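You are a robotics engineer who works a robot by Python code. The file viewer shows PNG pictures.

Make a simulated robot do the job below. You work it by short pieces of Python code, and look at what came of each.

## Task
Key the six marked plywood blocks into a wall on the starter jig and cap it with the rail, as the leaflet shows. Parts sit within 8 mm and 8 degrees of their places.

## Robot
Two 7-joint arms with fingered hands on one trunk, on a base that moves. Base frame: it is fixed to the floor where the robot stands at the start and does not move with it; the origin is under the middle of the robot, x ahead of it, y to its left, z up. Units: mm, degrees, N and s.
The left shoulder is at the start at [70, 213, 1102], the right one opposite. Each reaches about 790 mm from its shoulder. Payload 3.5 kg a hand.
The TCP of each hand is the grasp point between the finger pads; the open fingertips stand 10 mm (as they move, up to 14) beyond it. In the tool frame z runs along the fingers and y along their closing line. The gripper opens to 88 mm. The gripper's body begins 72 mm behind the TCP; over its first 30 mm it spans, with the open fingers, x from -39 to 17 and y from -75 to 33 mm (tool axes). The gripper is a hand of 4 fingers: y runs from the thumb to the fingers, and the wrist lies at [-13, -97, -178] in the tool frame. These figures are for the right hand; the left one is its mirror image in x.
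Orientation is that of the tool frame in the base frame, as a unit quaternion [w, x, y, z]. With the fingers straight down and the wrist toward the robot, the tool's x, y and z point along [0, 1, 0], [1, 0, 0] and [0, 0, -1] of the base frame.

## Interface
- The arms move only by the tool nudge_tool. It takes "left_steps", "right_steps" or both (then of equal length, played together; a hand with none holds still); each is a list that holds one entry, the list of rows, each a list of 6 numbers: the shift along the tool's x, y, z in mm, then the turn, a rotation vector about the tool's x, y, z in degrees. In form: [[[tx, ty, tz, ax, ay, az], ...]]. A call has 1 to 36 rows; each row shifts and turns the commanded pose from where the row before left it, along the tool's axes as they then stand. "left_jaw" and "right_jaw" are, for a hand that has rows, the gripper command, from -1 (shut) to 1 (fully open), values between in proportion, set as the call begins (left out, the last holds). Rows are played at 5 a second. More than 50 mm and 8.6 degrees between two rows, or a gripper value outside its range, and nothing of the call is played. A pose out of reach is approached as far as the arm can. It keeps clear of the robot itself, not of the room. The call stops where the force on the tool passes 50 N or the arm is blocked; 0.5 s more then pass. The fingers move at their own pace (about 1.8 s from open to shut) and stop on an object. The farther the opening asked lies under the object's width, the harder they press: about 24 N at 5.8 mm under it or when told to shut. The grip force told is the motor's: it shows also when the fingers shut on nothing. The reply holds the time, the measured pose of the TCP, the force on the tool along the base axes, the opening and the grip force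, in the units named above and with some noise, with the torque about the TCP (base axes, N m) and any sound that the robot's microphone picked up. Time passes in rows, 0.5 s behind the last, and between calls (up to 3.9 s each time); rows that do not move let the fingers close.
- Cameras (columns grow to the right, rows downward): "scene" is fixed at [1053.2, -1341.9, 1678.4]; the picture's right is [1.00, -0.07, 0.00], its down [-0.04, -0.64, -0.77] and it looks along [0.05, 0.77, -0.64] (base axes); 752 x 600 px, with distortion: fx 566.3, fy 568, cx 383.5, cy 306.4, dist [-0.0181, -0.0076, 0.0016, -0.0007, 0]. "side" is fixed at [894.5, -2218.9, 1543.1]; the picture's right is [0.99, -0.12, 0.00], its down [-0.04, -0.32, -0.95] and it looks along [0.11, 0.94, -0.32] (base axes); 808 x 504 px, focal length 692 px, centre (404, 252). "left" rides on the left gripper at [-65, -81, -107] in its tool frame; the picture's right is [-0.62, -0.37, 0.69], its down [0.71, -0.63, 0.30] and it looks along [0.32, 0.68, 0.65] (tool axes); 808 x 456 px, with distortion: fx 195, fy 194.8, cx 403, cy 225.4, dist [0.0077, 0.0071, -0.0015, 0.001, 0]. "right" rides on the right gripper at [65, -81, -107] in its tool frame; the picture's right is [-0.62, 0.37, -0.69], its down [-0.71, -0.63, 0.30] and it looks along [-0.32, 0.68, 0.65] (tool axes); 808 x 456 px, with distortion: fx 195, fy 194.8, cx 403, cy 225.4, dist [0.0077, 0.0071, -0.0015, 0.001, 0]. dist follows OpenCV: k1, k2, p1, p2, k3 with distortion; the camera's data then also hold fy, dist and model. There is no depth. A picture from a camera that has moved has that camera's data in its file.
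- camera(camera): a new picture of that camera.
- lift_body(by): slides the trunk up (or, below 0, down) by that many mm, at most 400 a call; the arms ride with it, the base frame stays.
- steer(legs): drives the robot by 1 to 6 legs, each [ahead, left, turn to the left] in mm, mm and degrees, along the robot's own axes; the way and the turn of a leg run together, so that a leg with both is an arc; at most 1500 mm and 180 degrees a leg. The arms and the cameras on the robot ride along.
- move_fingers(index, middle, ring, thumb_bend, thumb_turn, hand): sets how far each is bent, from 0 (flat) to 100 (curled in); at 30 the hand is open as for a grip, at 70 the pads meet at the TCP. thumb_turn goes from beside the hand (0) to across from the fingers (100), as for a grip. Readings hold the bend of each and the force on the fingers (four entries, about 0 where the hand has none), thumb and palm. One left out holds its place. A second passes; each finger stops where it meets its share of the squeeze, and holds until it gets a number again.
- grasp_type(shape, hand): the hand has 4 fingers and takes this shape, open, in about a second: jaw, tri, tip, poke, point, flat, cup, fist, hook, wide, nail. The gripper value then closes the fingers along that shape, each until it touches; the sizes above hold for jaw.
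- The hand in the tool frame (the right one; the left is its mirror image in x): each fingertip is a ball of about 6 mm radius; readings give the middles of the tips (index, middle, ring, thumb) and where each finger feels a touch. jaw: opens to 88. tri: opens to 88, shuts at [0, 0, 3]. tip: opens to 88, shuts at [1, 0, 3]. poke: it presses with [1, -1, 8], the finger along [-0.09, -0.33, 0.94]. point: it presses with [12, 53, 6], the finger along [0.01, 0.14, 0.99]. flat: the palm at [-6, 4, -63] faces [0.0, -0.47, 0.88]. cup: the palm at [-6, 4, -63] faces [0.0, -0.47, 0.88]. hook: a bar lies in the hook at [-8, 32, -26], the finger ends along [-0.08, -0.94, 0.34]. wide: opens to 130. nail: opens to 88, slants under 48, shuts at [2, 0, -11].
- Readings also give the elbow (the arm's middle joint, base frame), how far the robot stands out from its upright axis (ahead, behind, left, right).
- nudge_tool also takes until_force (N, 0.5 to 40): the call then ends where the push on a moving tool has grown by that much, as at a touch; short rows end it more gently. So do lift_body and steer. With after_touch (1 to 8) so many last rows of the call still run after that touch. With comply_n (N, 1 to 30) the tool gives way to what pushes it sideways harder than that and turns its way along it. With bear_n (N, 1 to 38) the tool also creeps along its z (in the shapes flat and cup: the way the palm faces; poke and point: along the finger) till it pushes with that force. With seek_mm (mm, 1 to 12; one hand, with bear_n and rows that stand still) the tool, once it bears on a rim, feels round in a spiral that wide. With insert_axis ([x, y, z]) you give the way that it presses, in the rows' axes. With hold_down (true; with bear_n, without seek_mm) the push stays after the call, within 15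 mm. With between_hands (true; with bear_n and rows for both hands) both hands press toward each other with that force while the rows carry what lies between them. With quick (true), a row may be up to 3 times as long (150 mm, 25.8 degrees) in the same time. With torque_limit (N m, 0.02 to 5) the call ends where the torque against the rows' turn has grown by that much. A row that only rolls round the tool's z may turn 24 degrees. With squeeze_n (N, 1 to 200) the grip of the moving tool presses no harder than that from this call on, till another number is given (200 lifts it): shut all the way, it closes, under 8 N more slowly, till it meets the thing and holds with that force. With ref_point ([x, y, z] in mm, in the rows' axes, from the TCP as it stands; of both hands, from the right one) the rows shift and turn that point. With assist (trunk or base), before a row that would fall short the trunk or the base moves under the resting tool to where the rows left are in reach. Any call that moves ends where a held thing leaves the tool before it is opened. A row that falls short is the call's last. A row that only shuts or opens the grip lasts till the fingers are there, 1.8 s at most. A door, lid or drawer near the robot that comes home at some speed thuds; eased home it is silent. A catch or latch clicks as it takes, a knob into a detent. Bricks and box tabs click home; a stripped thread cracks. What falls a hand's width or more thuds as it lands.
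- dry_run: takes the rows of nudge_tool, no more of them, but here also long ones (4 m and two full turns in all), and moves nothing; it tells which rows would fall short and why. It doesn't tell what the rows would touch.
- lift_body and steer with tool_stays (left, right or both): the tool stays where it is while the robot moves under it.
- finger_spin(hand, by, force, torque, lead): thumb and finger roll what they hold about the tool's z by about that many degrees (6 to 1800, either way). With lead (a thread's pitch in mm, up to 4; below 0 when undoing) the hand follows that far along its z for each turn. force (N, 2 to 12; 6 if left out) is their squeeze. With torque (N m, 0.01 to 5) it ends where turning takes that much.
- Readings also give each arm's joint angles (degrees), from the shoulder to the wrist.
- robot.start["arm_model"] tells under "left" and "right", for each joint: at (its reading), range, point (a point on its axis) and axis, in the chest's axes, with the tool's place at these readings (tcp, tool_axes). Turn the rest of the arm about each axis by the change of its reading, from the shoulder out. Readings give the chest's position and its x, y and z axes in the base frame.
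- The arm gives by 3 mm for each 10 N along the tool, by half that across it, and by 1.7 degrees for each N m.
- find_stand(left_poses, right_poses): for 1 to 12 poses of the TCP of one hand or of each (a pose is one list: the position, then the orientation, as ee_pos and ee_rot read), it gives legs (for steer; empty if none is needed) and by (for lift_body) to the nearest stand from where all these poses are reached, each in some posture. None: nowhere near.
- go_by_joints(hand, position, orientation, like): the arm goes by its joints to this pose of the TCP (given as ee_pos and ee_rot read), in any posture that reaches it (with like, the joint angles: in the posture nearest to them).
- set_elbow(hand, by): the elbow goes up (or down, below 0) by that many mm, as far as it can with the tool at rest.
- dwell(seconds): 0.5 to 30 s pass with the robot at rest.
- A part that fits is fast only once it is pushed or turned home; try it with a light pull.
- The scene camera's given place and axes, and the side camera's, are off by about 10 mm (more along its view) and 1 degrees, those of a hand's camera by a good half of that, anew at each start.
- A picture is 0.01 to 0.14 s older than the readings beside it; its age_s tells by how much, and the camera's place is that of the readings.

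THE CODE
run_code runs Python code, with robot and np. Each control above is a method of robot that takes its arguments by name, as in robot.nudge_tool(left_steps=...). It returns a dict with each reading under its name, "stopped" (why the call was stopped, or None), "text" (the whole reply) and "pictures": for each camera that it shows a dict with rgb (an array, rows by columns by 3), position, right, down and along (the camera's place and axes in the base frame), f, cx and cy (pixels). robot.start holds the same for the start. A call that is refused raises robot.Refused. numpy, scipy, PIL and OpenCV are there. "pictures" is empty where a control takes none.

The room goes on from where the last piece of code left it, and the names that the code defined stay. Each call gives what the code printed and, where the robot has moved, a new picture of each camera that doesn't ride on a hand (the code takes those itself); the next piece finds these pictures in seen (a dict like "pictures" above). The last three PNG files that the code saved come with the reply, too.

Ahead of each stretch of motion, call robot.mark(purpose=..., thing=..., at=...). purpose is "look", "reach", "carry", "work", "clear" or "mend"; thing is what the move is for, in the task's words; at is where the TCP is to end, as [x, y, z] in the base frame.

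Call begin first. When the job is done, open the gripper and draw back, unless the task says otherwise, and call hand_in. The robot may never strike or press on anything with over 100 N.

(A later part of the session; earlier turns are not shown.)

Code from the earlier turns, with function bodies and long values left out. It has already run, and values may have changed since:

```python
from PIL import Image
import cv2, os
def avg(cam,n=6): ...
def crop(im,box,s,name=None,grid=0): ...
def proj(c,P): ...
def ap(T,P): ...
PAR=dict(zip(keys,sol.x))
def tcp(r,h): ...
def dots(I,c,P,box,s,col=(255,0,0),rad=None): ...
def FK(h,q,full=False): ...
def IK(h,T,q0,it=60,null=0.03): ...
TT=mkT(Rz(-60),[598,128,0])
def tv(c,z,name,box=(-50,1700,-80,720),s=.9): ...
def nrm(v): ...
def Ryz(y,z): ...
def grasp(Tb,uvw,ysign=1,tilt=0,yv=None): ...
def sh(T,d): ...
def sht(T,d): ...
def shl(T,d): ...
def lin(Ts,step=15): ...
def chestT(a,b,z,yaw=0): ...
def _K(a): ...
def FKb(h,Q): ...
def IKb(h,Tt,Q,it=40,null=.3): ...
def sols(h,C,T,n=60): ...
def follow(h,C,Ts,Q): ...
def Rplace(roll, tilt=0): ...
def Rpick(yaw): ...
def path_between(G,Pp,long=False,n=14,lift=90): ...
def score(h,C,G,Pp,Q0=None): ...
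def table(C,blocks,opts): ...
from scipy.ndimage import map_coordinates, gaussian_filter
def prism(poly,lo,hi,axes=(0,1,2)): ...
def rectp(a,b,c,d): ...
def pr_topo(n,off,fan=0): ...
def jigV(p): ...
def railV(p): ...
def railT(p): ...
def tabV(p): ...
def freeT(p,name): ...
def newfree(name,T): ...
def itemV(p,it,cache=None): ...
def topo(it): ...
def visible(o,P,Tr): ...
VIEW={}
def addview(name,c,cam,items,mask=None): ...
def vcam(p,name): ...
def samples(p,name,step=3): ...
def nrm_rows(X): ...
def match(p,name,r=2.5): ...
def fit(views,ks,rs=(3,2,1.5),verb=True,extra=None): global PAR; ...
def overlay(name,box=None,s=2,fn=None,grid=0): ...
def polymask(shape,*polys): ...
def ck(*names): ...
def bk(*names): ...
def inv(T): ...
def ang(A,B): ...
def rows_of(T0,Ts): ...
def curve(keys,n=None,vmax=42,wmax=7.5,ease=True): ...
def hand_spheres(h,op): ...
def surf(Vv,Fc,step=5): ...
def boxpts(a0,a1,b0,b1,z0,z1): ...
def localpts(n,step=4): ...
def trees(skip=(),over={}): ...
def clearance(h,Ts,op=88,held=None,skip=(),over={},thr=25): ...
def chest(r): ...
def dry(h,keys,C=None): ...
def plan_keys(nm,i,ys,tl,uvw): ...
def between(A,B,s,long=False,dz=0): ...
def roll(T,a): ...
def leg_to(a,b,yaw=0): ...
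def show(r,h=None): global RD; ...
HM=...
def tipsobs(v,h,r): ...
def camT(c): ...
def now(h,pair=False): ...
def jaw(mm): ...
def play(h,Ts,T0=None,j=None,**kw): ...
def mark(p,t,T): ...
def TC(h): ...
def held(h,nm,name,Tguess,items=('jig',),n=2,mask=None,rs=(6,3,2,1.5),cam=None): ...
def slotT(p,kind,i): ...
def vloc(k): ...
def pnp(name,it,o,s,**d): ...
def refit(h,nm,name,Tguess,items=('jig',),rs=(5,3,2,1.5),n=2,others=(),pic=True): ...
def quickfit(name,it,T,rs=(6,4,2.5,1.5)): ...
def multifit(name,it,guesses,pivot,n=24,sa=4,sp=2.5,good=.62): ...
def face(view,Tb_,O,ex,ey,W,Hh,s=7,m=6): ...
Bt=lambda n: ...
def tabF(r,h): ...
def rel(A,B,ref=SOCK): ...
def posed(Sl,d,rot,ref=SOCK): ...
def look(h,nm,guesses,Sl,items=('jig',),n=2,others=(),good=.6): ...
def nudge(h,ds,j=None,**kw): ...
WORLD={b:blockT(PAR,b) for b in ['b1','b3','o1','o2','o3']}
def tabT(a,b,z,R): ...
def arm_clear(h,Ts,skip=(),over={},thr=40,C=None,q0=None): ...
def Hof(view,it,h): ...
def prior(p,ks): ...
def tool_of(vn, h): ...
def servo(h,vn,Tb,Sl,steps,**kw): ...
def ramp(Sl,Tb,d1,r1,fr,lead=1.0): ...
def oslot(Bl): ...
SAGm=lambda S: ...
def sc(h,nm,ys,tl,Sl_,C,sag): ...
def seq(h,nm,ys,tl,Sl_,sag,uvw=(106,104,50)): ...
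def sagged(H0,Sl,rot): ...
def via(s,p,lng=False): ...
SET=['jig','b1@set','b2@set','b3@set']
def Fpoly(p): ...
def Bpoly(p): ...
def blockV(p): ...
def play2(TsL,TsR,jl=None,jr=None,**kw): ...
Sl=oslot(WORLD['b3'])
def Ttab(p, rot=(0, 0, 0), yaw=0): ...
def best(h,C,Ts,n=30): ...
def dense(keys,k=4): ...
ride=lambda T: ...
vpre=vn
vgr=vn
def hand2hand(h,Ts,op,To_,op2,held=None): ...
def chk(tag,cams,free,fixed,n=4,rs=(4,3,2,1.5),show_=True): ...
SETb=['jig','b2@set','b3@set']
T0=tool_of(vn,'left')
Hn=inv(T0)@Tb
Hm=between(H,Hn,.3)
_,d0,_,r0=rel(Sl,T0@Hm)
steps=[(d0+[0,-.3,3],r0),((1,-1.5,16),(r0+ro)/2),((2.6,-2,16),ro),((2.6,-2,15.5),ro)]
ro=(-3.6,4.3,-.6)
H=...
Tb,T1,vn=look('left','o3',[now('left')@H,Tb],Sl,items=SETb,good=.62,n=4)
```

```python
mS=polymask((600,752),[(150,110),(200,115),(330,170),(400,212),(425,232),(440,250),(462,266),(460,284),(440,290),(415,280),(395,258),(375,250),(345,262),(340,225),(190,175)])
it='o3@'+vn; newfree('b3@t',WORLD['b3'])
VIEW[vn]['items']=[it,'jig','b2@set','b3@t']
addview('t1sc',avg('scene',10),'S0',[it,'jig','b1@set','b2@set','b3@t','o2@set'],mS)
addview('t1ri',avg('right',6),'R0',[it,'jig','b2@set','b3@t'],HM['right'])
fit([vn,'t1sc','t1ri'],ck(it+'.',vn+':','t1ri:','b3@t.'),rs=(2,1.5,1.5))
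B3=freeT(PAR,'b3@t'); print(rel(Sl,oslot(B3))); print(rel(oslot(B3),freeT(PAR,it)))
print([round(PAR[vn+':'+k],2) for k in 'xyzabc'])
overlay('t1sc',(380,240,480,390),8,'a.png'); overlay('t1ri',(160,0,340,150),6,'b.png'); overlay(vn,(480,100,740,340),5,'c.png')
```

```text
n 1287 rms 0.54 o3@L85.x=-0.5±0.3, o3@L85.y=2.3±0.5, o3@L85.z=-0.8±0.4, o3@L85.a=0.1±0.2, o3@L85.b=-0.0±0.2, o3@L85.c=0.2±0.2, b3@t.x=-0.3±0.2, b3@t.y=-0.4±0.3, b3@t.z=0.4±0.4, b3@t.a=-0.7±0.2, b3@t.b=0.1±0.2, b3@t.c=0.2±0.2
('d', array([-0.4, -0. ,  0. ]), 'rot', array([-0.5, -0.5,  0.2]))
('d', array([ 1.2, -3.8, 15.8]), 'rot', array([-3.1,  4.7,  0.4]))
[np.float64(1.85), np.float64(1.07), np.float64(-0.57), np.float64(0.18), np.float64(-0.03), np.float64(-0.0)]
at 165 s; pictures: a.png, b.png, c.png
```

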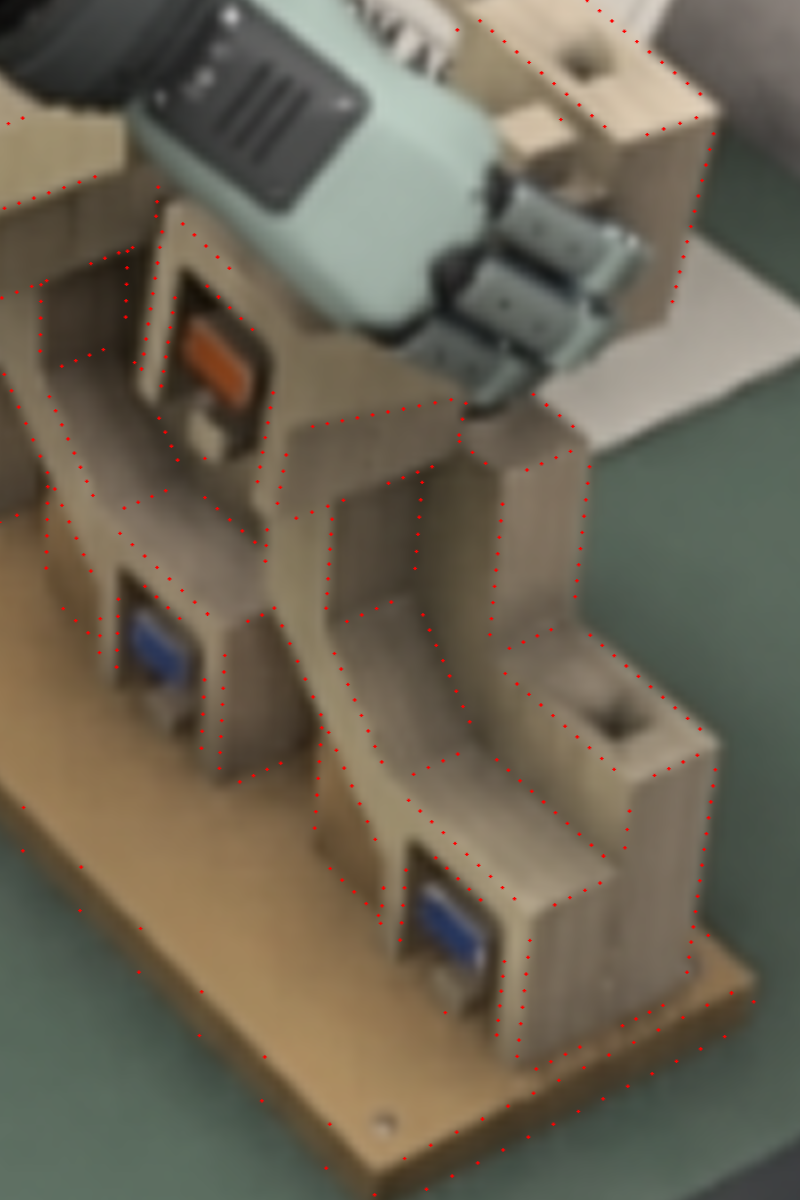

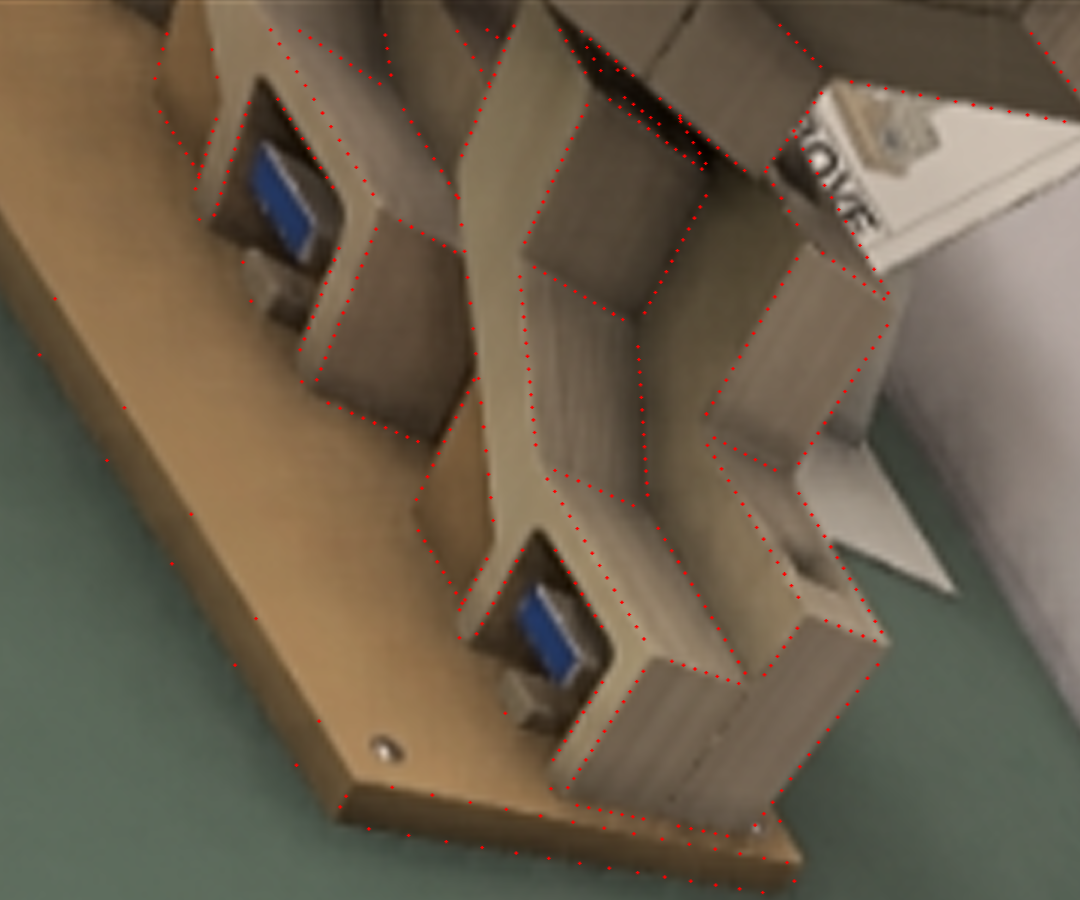

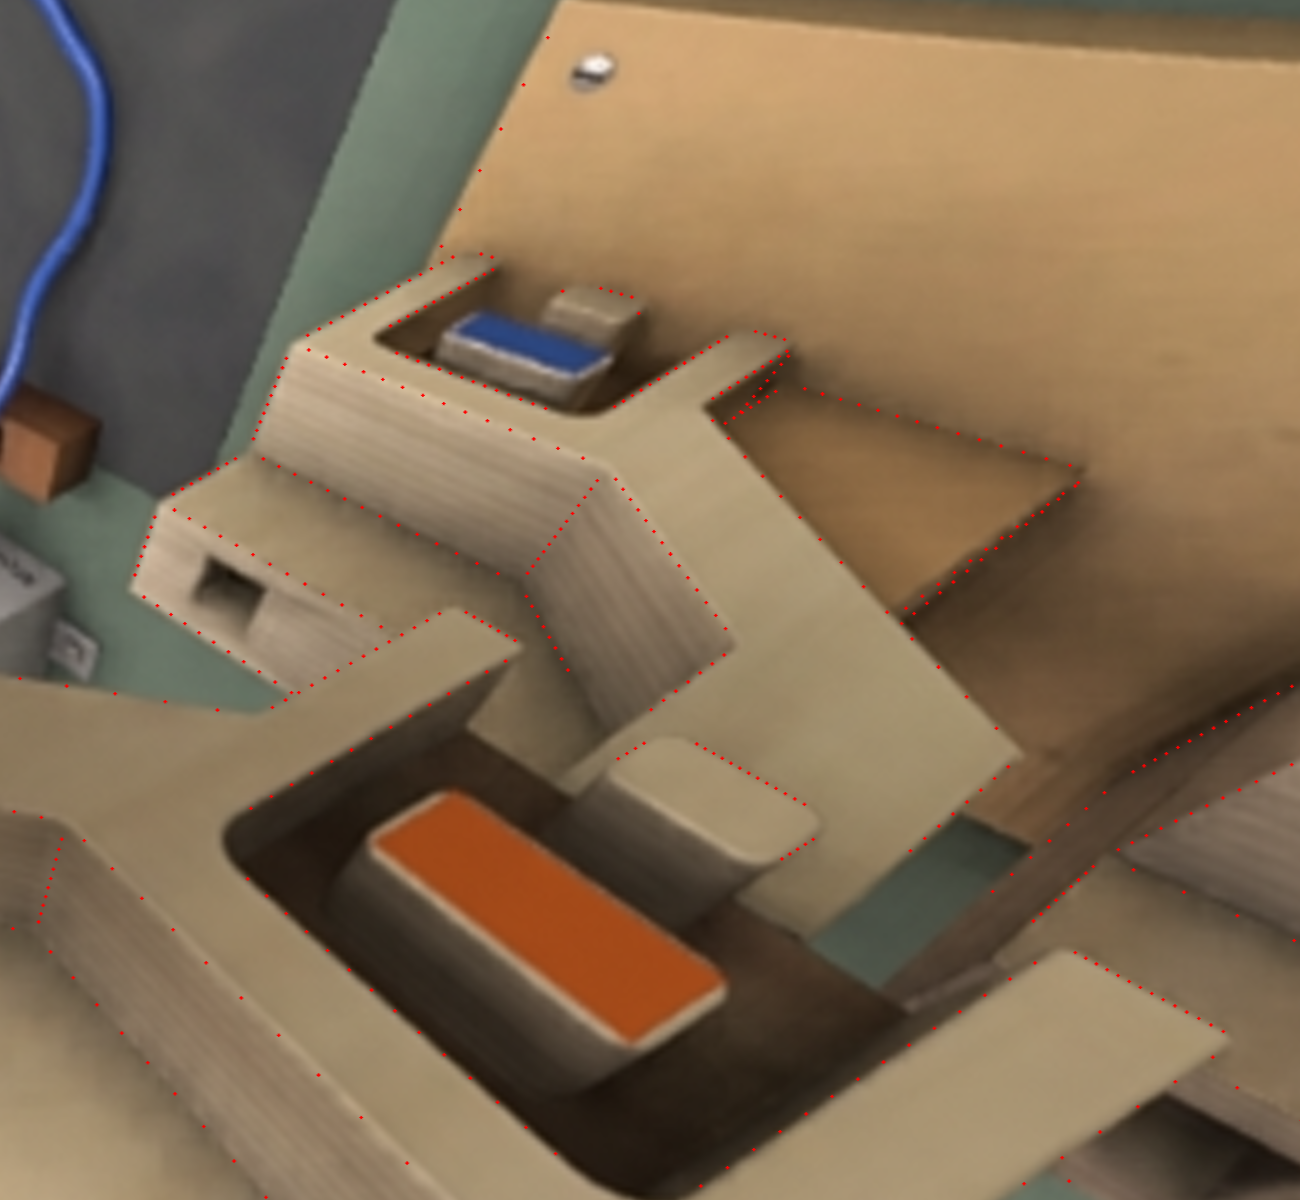

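```python
WORLD['b3']=between(WORLD['b3'],B3,.6); newfree('b3@set',WORLD['b3']); Sl=oslot(WORLD['b3'])
O3=[('scene',mS,['jig','b1@set','b2@set','b3@set']),('right',HM['right'],SETb)]
Tb=freeT(PAR,it); print(rel(Sl,Tb)); ro=(-3,4,0)
r,H=servo('left',vn,Tb,Sl,[((1.4,-2.3,15.6),ro),((1.7,-1,15.3),ro),((1.7,-.3,14.9),ro),((1.7,-.3,14.9),ro)])
Tb,T1,vn=look('left','o3',[now('left')@H,Tb],Sl,items=SETb,others=O3,good=.62,n=6)
fit([vn,vn+'sc',vn+'ri'],ck('o3@'+vn+'.',vn+':',vn+'ri:'),rs=(1.5,1.5),verb=False); Tb=freeT(PAR,'o3@'+vn); print(rel(Sl,Tb))
```

```text
('d', array([ 1. , -3.8, 15.8]), 'rot', array([-3.3,  4.5,  0.5]))
t=165.5 stopped=None
 left: tab [ 872.3  228.  1070.7] F [0.3, -0.5, -1.4] Tq [-0.14, 0.02, 0.03] w 18.0 gf 24.2 ff [14.1, 6.6, 1.9, 0.0, 22.0, 0.0] q [ 144   10   28   94   -2   -8 -102] {'left_touch': [[-5.7, 12.8, 4.0], [7.8, 11.8, 4.1], [23.3, 10.9, 0.3], [-0.4, -15.4, 1.8]], "left joints allow a turn about the tool's z of": [70.0, -90.0]}
  F,T table (array([ 0.6,  0. , -1.4]), array([ -87.3, -111.2,   30. ]))
score 0.65 of 2 [0.65, 0.65]
L86 to slot ('d', array([ 2.4, -2.8, 14.5]), 'rot', array([-2.8,  3.2,  1.4])) TCP in part [107.  105.4  44.3]
('d', array([ 2.4, -2.8, 14.5]), 'rot', array([-2.8,  3.2,  1.4]))
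at 166 s; pictures: scene, side
```

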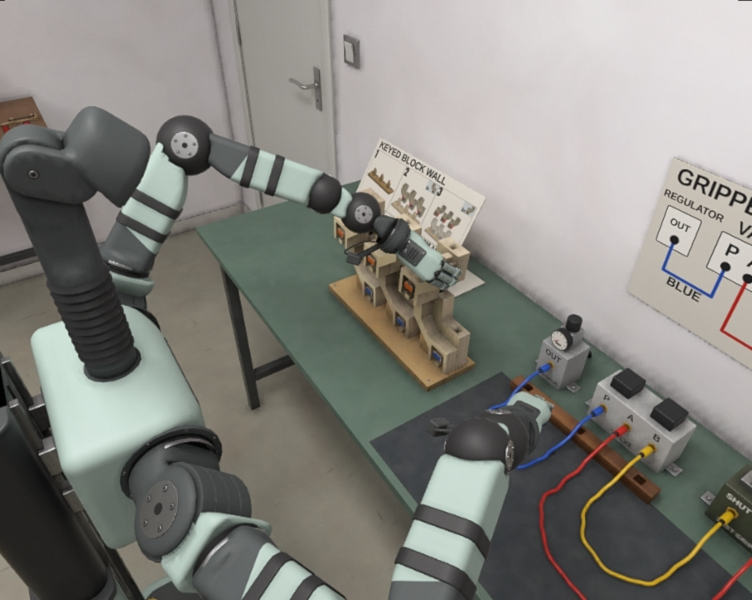

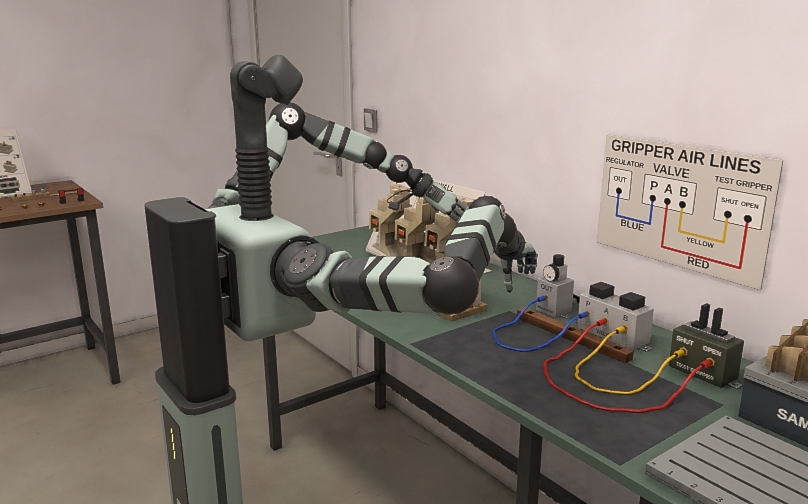

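```python
ro=(-3,4,.3)
r,H=servo('left',vn,Tb,Sl,[((2.4,-2.6,15.6),(-2.9,3.6,1)),((2.2,-1.9,16.2),ro),((2.2,-1.2,16.0),ro),((2.2,-1.2,16.0),ro)])
def look3():
    global Tb,T1,vn
    Tb,T1,vn=look('left','o3',[now('left')@H,Tb],Sl,items=SETb,others=O3,good=.62,n=6)
look3()
```

```text
t=166.5 stopped=None
 left: tab [ 873.3  229.2 1070.8] F [0.1, 0.5, -1.5] Tq [-0.15, -0.01, 0.0] w 18.0 gf 24.0 ff [14.3, 6.4, 1.7, 0.0, 22.0, 0.0] q [ 144   10   28   93   -3   -9 -103] {'left_touch': [[-6.3, 13.6, 3.2], [8.1, 12.1, 3.2], [22.6, 9.1, 0.4], [-1.2, -14.9, 2.6]], "left joints allow a turn about the tool's z of": [70.0, -100.0]}
  F,T table (array([-0.4,  0.3, -1.5]), array([ -66.3, -134.9,    0. ]))
score 0.63 of 2 [0.63, 0.63]
L87 to slot ('d', array([ 4. , -0.8, 13.8]), 'rot', array([-3.1,  3. ,  0.4])) TCP in part [108.5 104.   42.7]
at 167 s; pictures: scene, side
```

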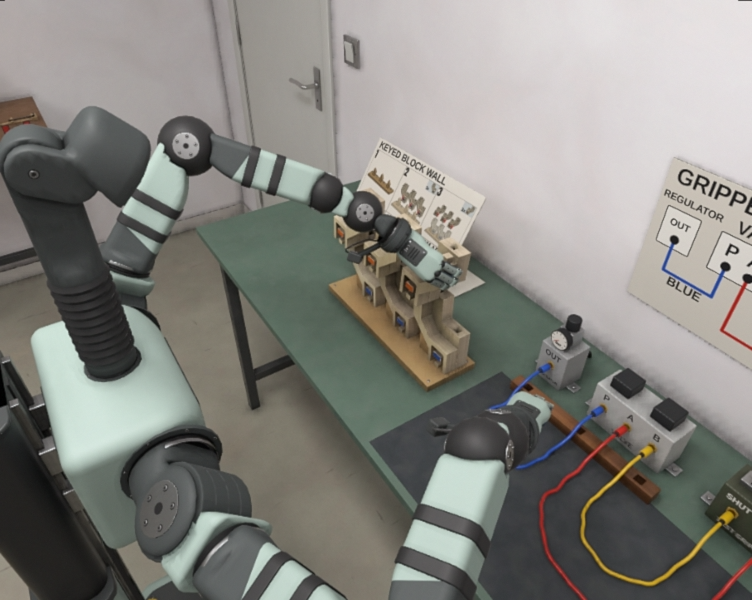

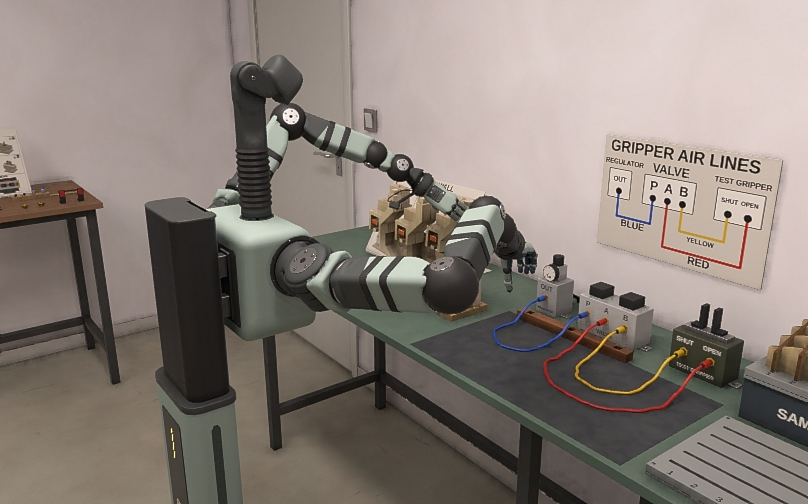

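```python
ro=(-3.1,3.5,.3)
r,H=servo('left',vn,Tb,Sl,[((3,-.7,13.7),ro),((2,-.6,13.4),ro),((1.1,-.6,12.9),ro),((.4,-.6,12.2),ro),((.1,-.6,11.4),ro),((.1,-.6,11.4),ro)],until_force=5)
look3()
```

```text
t=168.5 stopped=None
 left: tab [ 869.9  228.  1067.7] F [-0.6, 0.7, -3.9] Tq [-0.08, -0.01, -0.01] w 18.3 gf 24.1 ff [14.1, 5.8, 2.5, 0.1, 23.1, 0.2] q [ 144   10   28   93   -3   -9 -104] {'left_touch': [[-5.4, 13.4, 2.6], [10.8, 11.4, 2.6], [22.6, 10.8, 1.4], [-1.5, -15.9, 2.3]], "left joints allow a turn about the tool's z of": [70.0, -100.0]}
  F,T table (array([-0.9, -0.2, -3.9]), array([-31.3, -74.3, -10. ]))
score 0.67 of 2 [0.67, 0.67]
L88 to slot ('d', array([ 1.7, -2.5, 10.1]), 'rot', array([-3.5,  2.3,  1.5])) TCP in part [107.7 104.3  43.9]
at 169 s; pictures: scene, side
```

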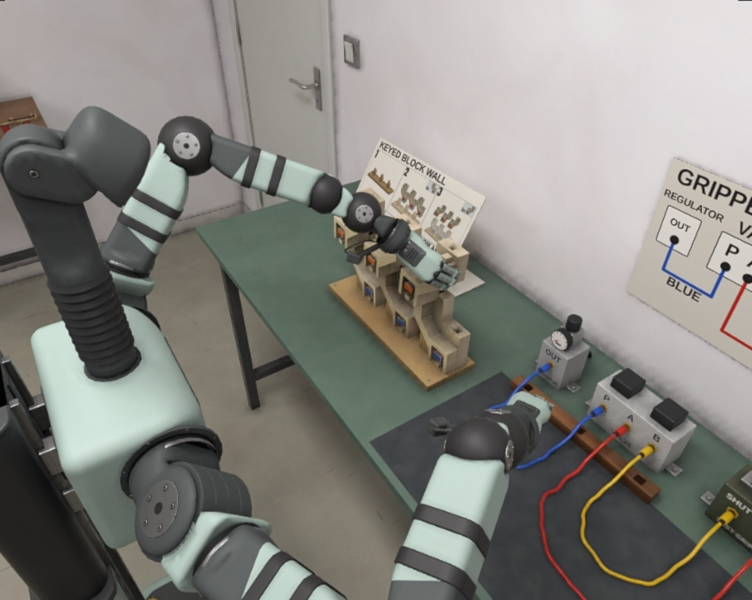

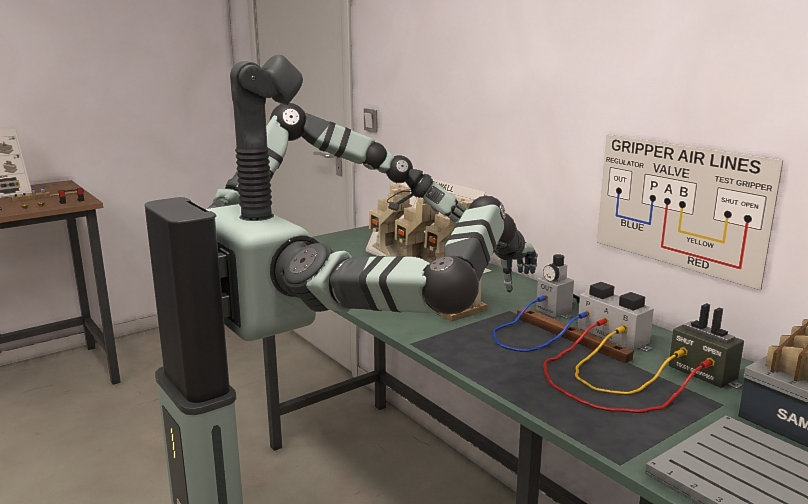

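```python
mark('work','third orange block',Sl@inv(H))
st=ramp(Sl,Tb,(1.0,-1.8,-1.0),(0,.5,.3),[.12,.28,.46,.64,.8,.92,1,1],1.5)
r,H=servo('left',vn,Tb,Sl,st,until_force=8)
look3()
overlay(vn+'sc',(380,240,480,390),6,'a.png'); overlay(vn+'ri',(160,0,340,150),6,'b.png')
```

```text
t=170.5 stopped=None
 left: tab [ 866.7  221.  1058.2] F [0.1, -0.1, -1.7] Tq [-0.1, -0.05, 0.02] w 18.3 gf 24.4 ff [14.2, 6.3, 2.8, 0.1, 23.0, 0.1] q [ 144   13   27   98   -6   -3 -108] {'left_touch': [[-4.9, 13.8, 3.4], [10.4, 10.8, 2.5], [21.5, 10.3, 0.9], [-0.3, -14.9, 2.3]], "left joints allow a turn about the tool's z of": [70.0, -150.0]}
  F,T table (array([ 0.1,  0. , -1.7]), array([  -6.7, -111.6,   20. ]))
score 0.65 of 13 [0.65, 0.65, 0.6, 0.37, 0.29]
L89 to slot ('d', array([ 1.5, -3. ,  0.9]), 'rot', array([-0.2,  1. ,  0.3])) TCP in part [107.2 104.   44.1]
at 170 s; pictures: scene, side, a.png, b.png
```

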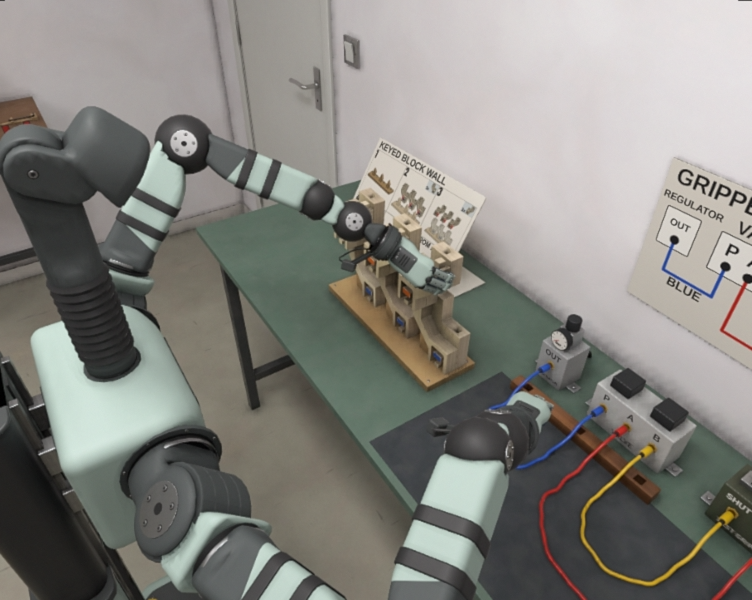

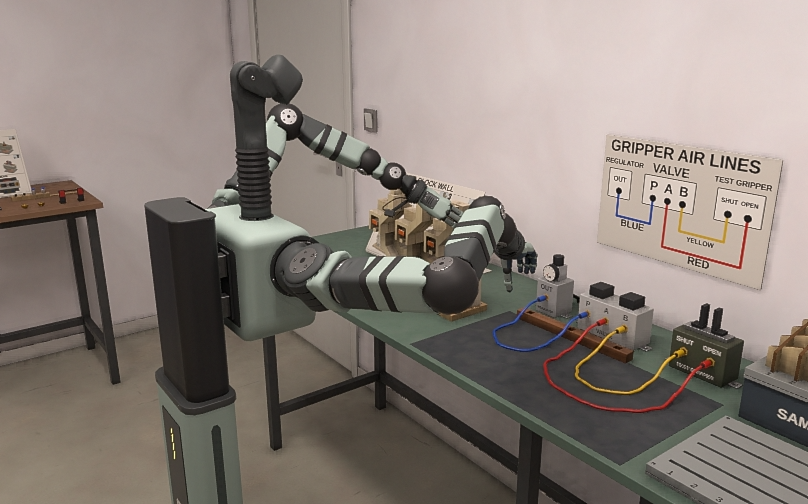

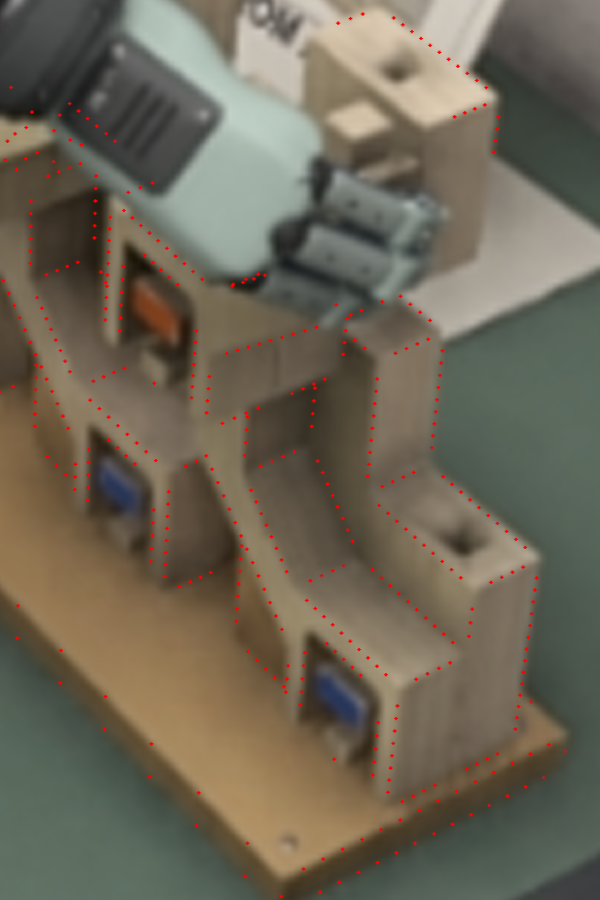

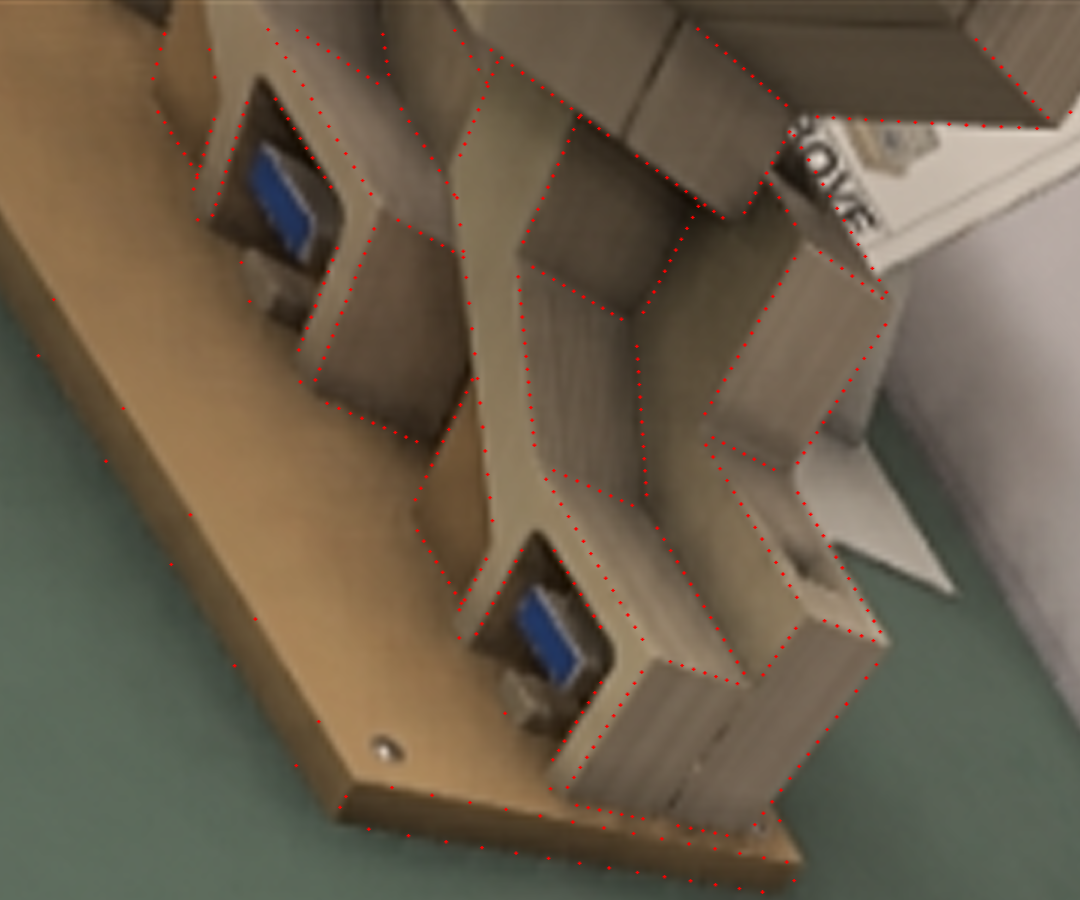

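```python
T=now('left'); mark('work','third orange block',sht(T,(-1.2,.9,-2.8)))
r=nudge('left',[(-.6,.45,-1.4),(-.6,.45,-1.4),(0,0,0)],until_force=9)
look3()
mark('clear','third orange block',shl(T,(0,0,-60)))
r=nudge('left',[(0,0,0)],j=jaw(60))
Tb,T1,vn=look('left','o3',[posed(Sl,(.5,-2,1.5),(.6,4.1,0)),posed(Sl,(-.5,-.6,1.5),(.6,4.1,0)),Tb],Sl,items=SETb,others=O3,good=.62,n=6)
overlay(vn,None,1.5,'a.png')
```

```text
t=171.3 stopped=None
 left: tab [ 866.2  221.5 1057. ] F [-0.3, -2.9, 1.0] Tq [-0.12, -0.03, 0.03] w 18.4 gf 24.1 ff [14.2, 8.0, 3.4, 0.0, 23.5, 0.0] q [ 144   13   27   98   -7   -2 -108] {'left_touch': [[-5.0, 13.1, 2.7], [8.4, 11.6, 2.5], [23.6, 9.5, 1.3], [0.5, -14.7, 2.4]], "left joints allow a turn about the tool's z of": [70.0, -150.0]}
  F,T table (array([ 2.4, -1.7,  1. ]), array([ -34. , -118.9,   30. ]))
score 0.64 of 2 [0.64, 0.64]
L90 to slot ('d', array([-0.8, -0.6,  0.6]), 'rot', array([-0.1,  2.2, -0.5])) TCP in part [107.3 103.4  43.4]
t=173.9 stopped=None
 left: tab [ 865.4  222.4 1056.5] F [0.5, -0.3, -0.6] Tq [-0.03, 0.04, -0.02] w 59.5 gf 0.1 ff [0.0, 0.1, 0.0, 0.1, 0.0, 0.1] q [ 144   13   27   98   -7   -2 -108] {'left_mean force': [0.13, -0.77, 0.21], 'right_mean force': [0.05, -0.16, -0.07], "left joints allow a turn about the tool's z of": [70.0, -150.0]}
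  F,T table (array([ 0.7, -0.3,  0.2]), array([-49.6,  -6. , -20. ]))
score 0.67 of 3 [0.67, 0.67, 0.66]
L91 to slot ('d', array([-0.6, -0.8,  1. ]), 'rot', array([0.2, 4.4, 0.2])) TCP in part [102.1 105.5  43.5]
at 174 s; pictures: scene, side, a.png
```

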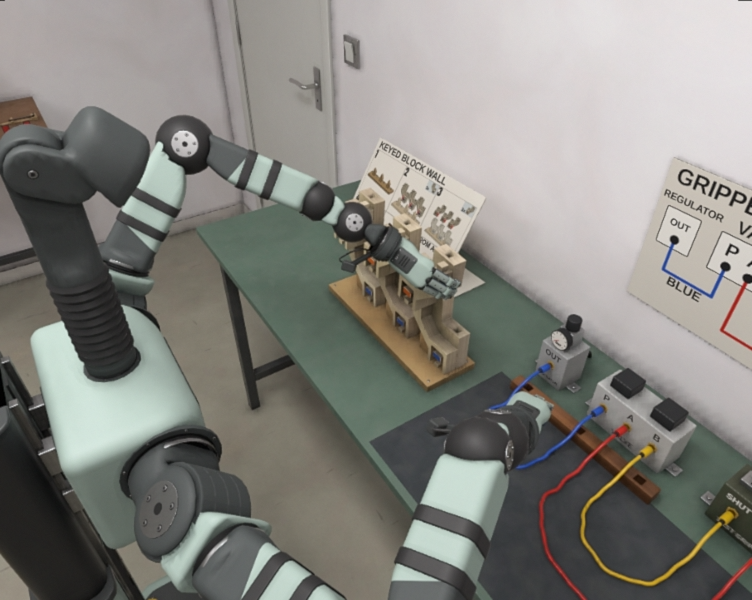

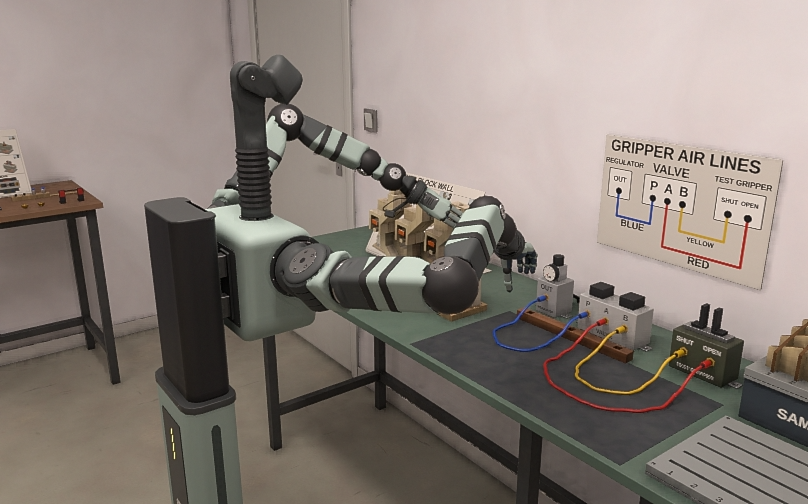

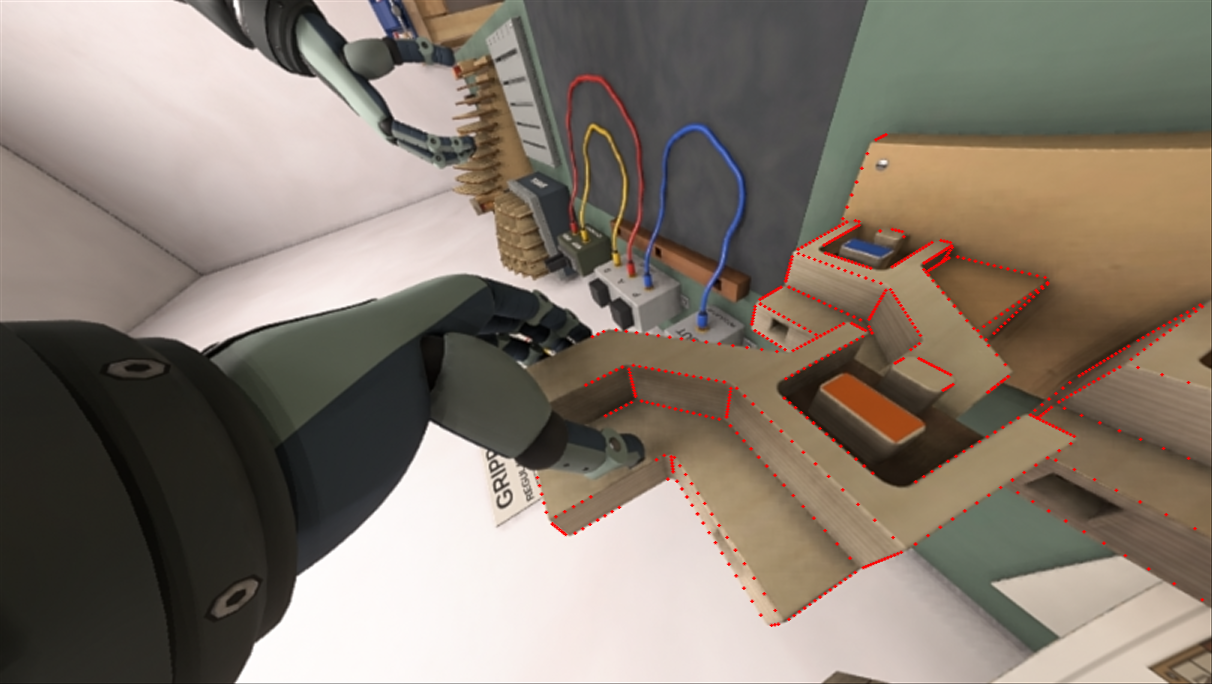

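```python
newfree('o3@set',Tb); WORLD['o3']=Tb.copy(); SET.append('o3@set')
from scipy.ndimage import map_coordinates
addview('HS',avg('scene',8),'S0',[]); addview('HD',avg('side',8),'D0',[])
HV=['HL1','HR1',vpre,vgr,vn,'L78','HS','HD']
def colness(img,col):
    I=img.astype(np.float32); R,G,B=I[...,0],I[...,1],I[...,2]
    if col=='blue': s=(B-(R+G)/2-18)/70
    if col=='red': s=(R-2.0*np.maximum(G,B)-5)/50
    if col=='yellow': s=(np.minimum(R,G*1.25)-B*1.7-15)/60*(G>.62*R)
    return gaussian_filter(np.clip(s,0,1.2),.7)
def trace(col,a0,bs,a_rng=30):
    CS={v:colness(VIEW[v]['c']['rgb'],col) for v in HV}; out=[]
    for b in bs:
        A,Z=np.meshgrid(np.arange(a0-a_rng,a0+a_rng,.5),np.arange(800,875,.5)); P=ap(TT,np.c_[A.ravel(),np.full(A.size,b),Z.ravel()]); S=0; per=[]
        for v in HV:
            uv=proj(vcam(PAR,v),P); s=map_coordinates(CS[v],[uv[:,1],uv[:,0]],order=1,cval=0); per.append(s); S=S+s
        if out: S=S-.004*((A.ravel()-out[-1][0])**2+(Z.ravel()-out[-1][2])**2)
        i=S.argmax(); w=np.clip(S-(S[i]-.5),0,None); p=(w@A.ravel()/w.sum(),b,w@Z.ravel()/w.sum()); out.append(p); a0=p[0]; a_rng=14
    return np.array(out)
HOSE={}
bs=np.arange(400,215,-10.)
for k,col,a0 in(('OUT','blue',1018),('P','blue',1155),('A','red',1210),('B','yellow',1265)): HOSE[k]=trace(col,a0,bs)
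print(np.c_[bs,np.hstack([HOSE[k][:,[0,2]] for k in HOSE])].round(1))
def drawpts(v,box,s,sets,fn=None):
    I=crop(VIEW[v]['c'],box,s)
    for P,col in sets:
        for q in (proj(vcam(PAR,v),ap(TT,P))-box[:2])*s: cv2.circle(I,(int(q[0]*16),int(q[1]*16)),30,col,-1,cv2.LINE_AA,4)
    if fn: Image.fromarray(I).save(fn)
    return I
hp=np.vstack(list(HOSE.values()))
drawpts(vpre,(280,80,540,260),5,[(hp,(0,255,0))],'a.png'); drawpts('HS',(480,330,700,540),5,[(hp,(0,255,0))],'b.png'); drawpts(vn,(380,70,530,240),6,[(hp,(0,255,0))],'c.png')
```

```text
[[ 400.  1014.7  856.2 1151.6  856.1 1206.6  854.4 1262.9  854.2]
 [ 390.  1018.7  860.9 1148.5  859.7 1199.   859.1 1253.6  858.9]
 [ 380.  1014.9  851.  1153.   851.4 1200.2  859.1 1264.7  850.4]
 [ 370.  1014.9  849.1 1153.2  849.4 1208.9  849.4 1265.   848.5]
 [ 360.  1014.9  846.6 1153.3  846.9 1209.1  846.  1264.9  845.4]
 [ 350.  1014.4  841.  1154.   841.9 1208.7  838.8 1265.   840. ]
 [ 340.  1014.3  836.  1154.8  833.7 1208.2  829.4 1264.6  834.3]
 [ 330.  1013.   827.8 1155.1  826.6 1207.4  825.2 1264.2  829. ]
 [ 320.  1014.2  821.7 1154.3  821.  1207.6  819.8 1264.1  821. ]
 [ 310.  1017.2  817.2 1153.2  816.9 1209.   816.5 1263.3  815.8]
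 [ 300.  1018.4  814.1 1152.1  813.9 1210.5  813.6 1263.4  812.6]
 [ 290.  1016.7  811.7 1151.5  811.7 1210.5  811.2 1264.1  809.4]
 [ 280.  1013.3  809.3 1152.7  810.1 1209.2  809.3 1263.8  806.8]
 [ 270.  1010.3  808.6 1153.3  808.3 1208.9  807.9 1264.6  805.6]
 [ 260.  1009.4  807.1 1151.3  806.8 1210.7  806.8 1267.3  805.2]
 [ 250.  1010.3  806.  1149.5  805.8 1213.2  805.3 1270.7  805.3]
 [ 240.  1013.2  805.2 1148.8  805.8 1213.5  805.  1277.7  805.1]
 [ 230.  1019.3  804.4 1147.2  805.2 1211.8  805.  1286.   805.6]
 [ 220.  1026.8  808.2 1143.3  805.1 1210.9  804.9 1292.9  805.5]]
at 174 s; pictures: a.png, b.png, c.png
```

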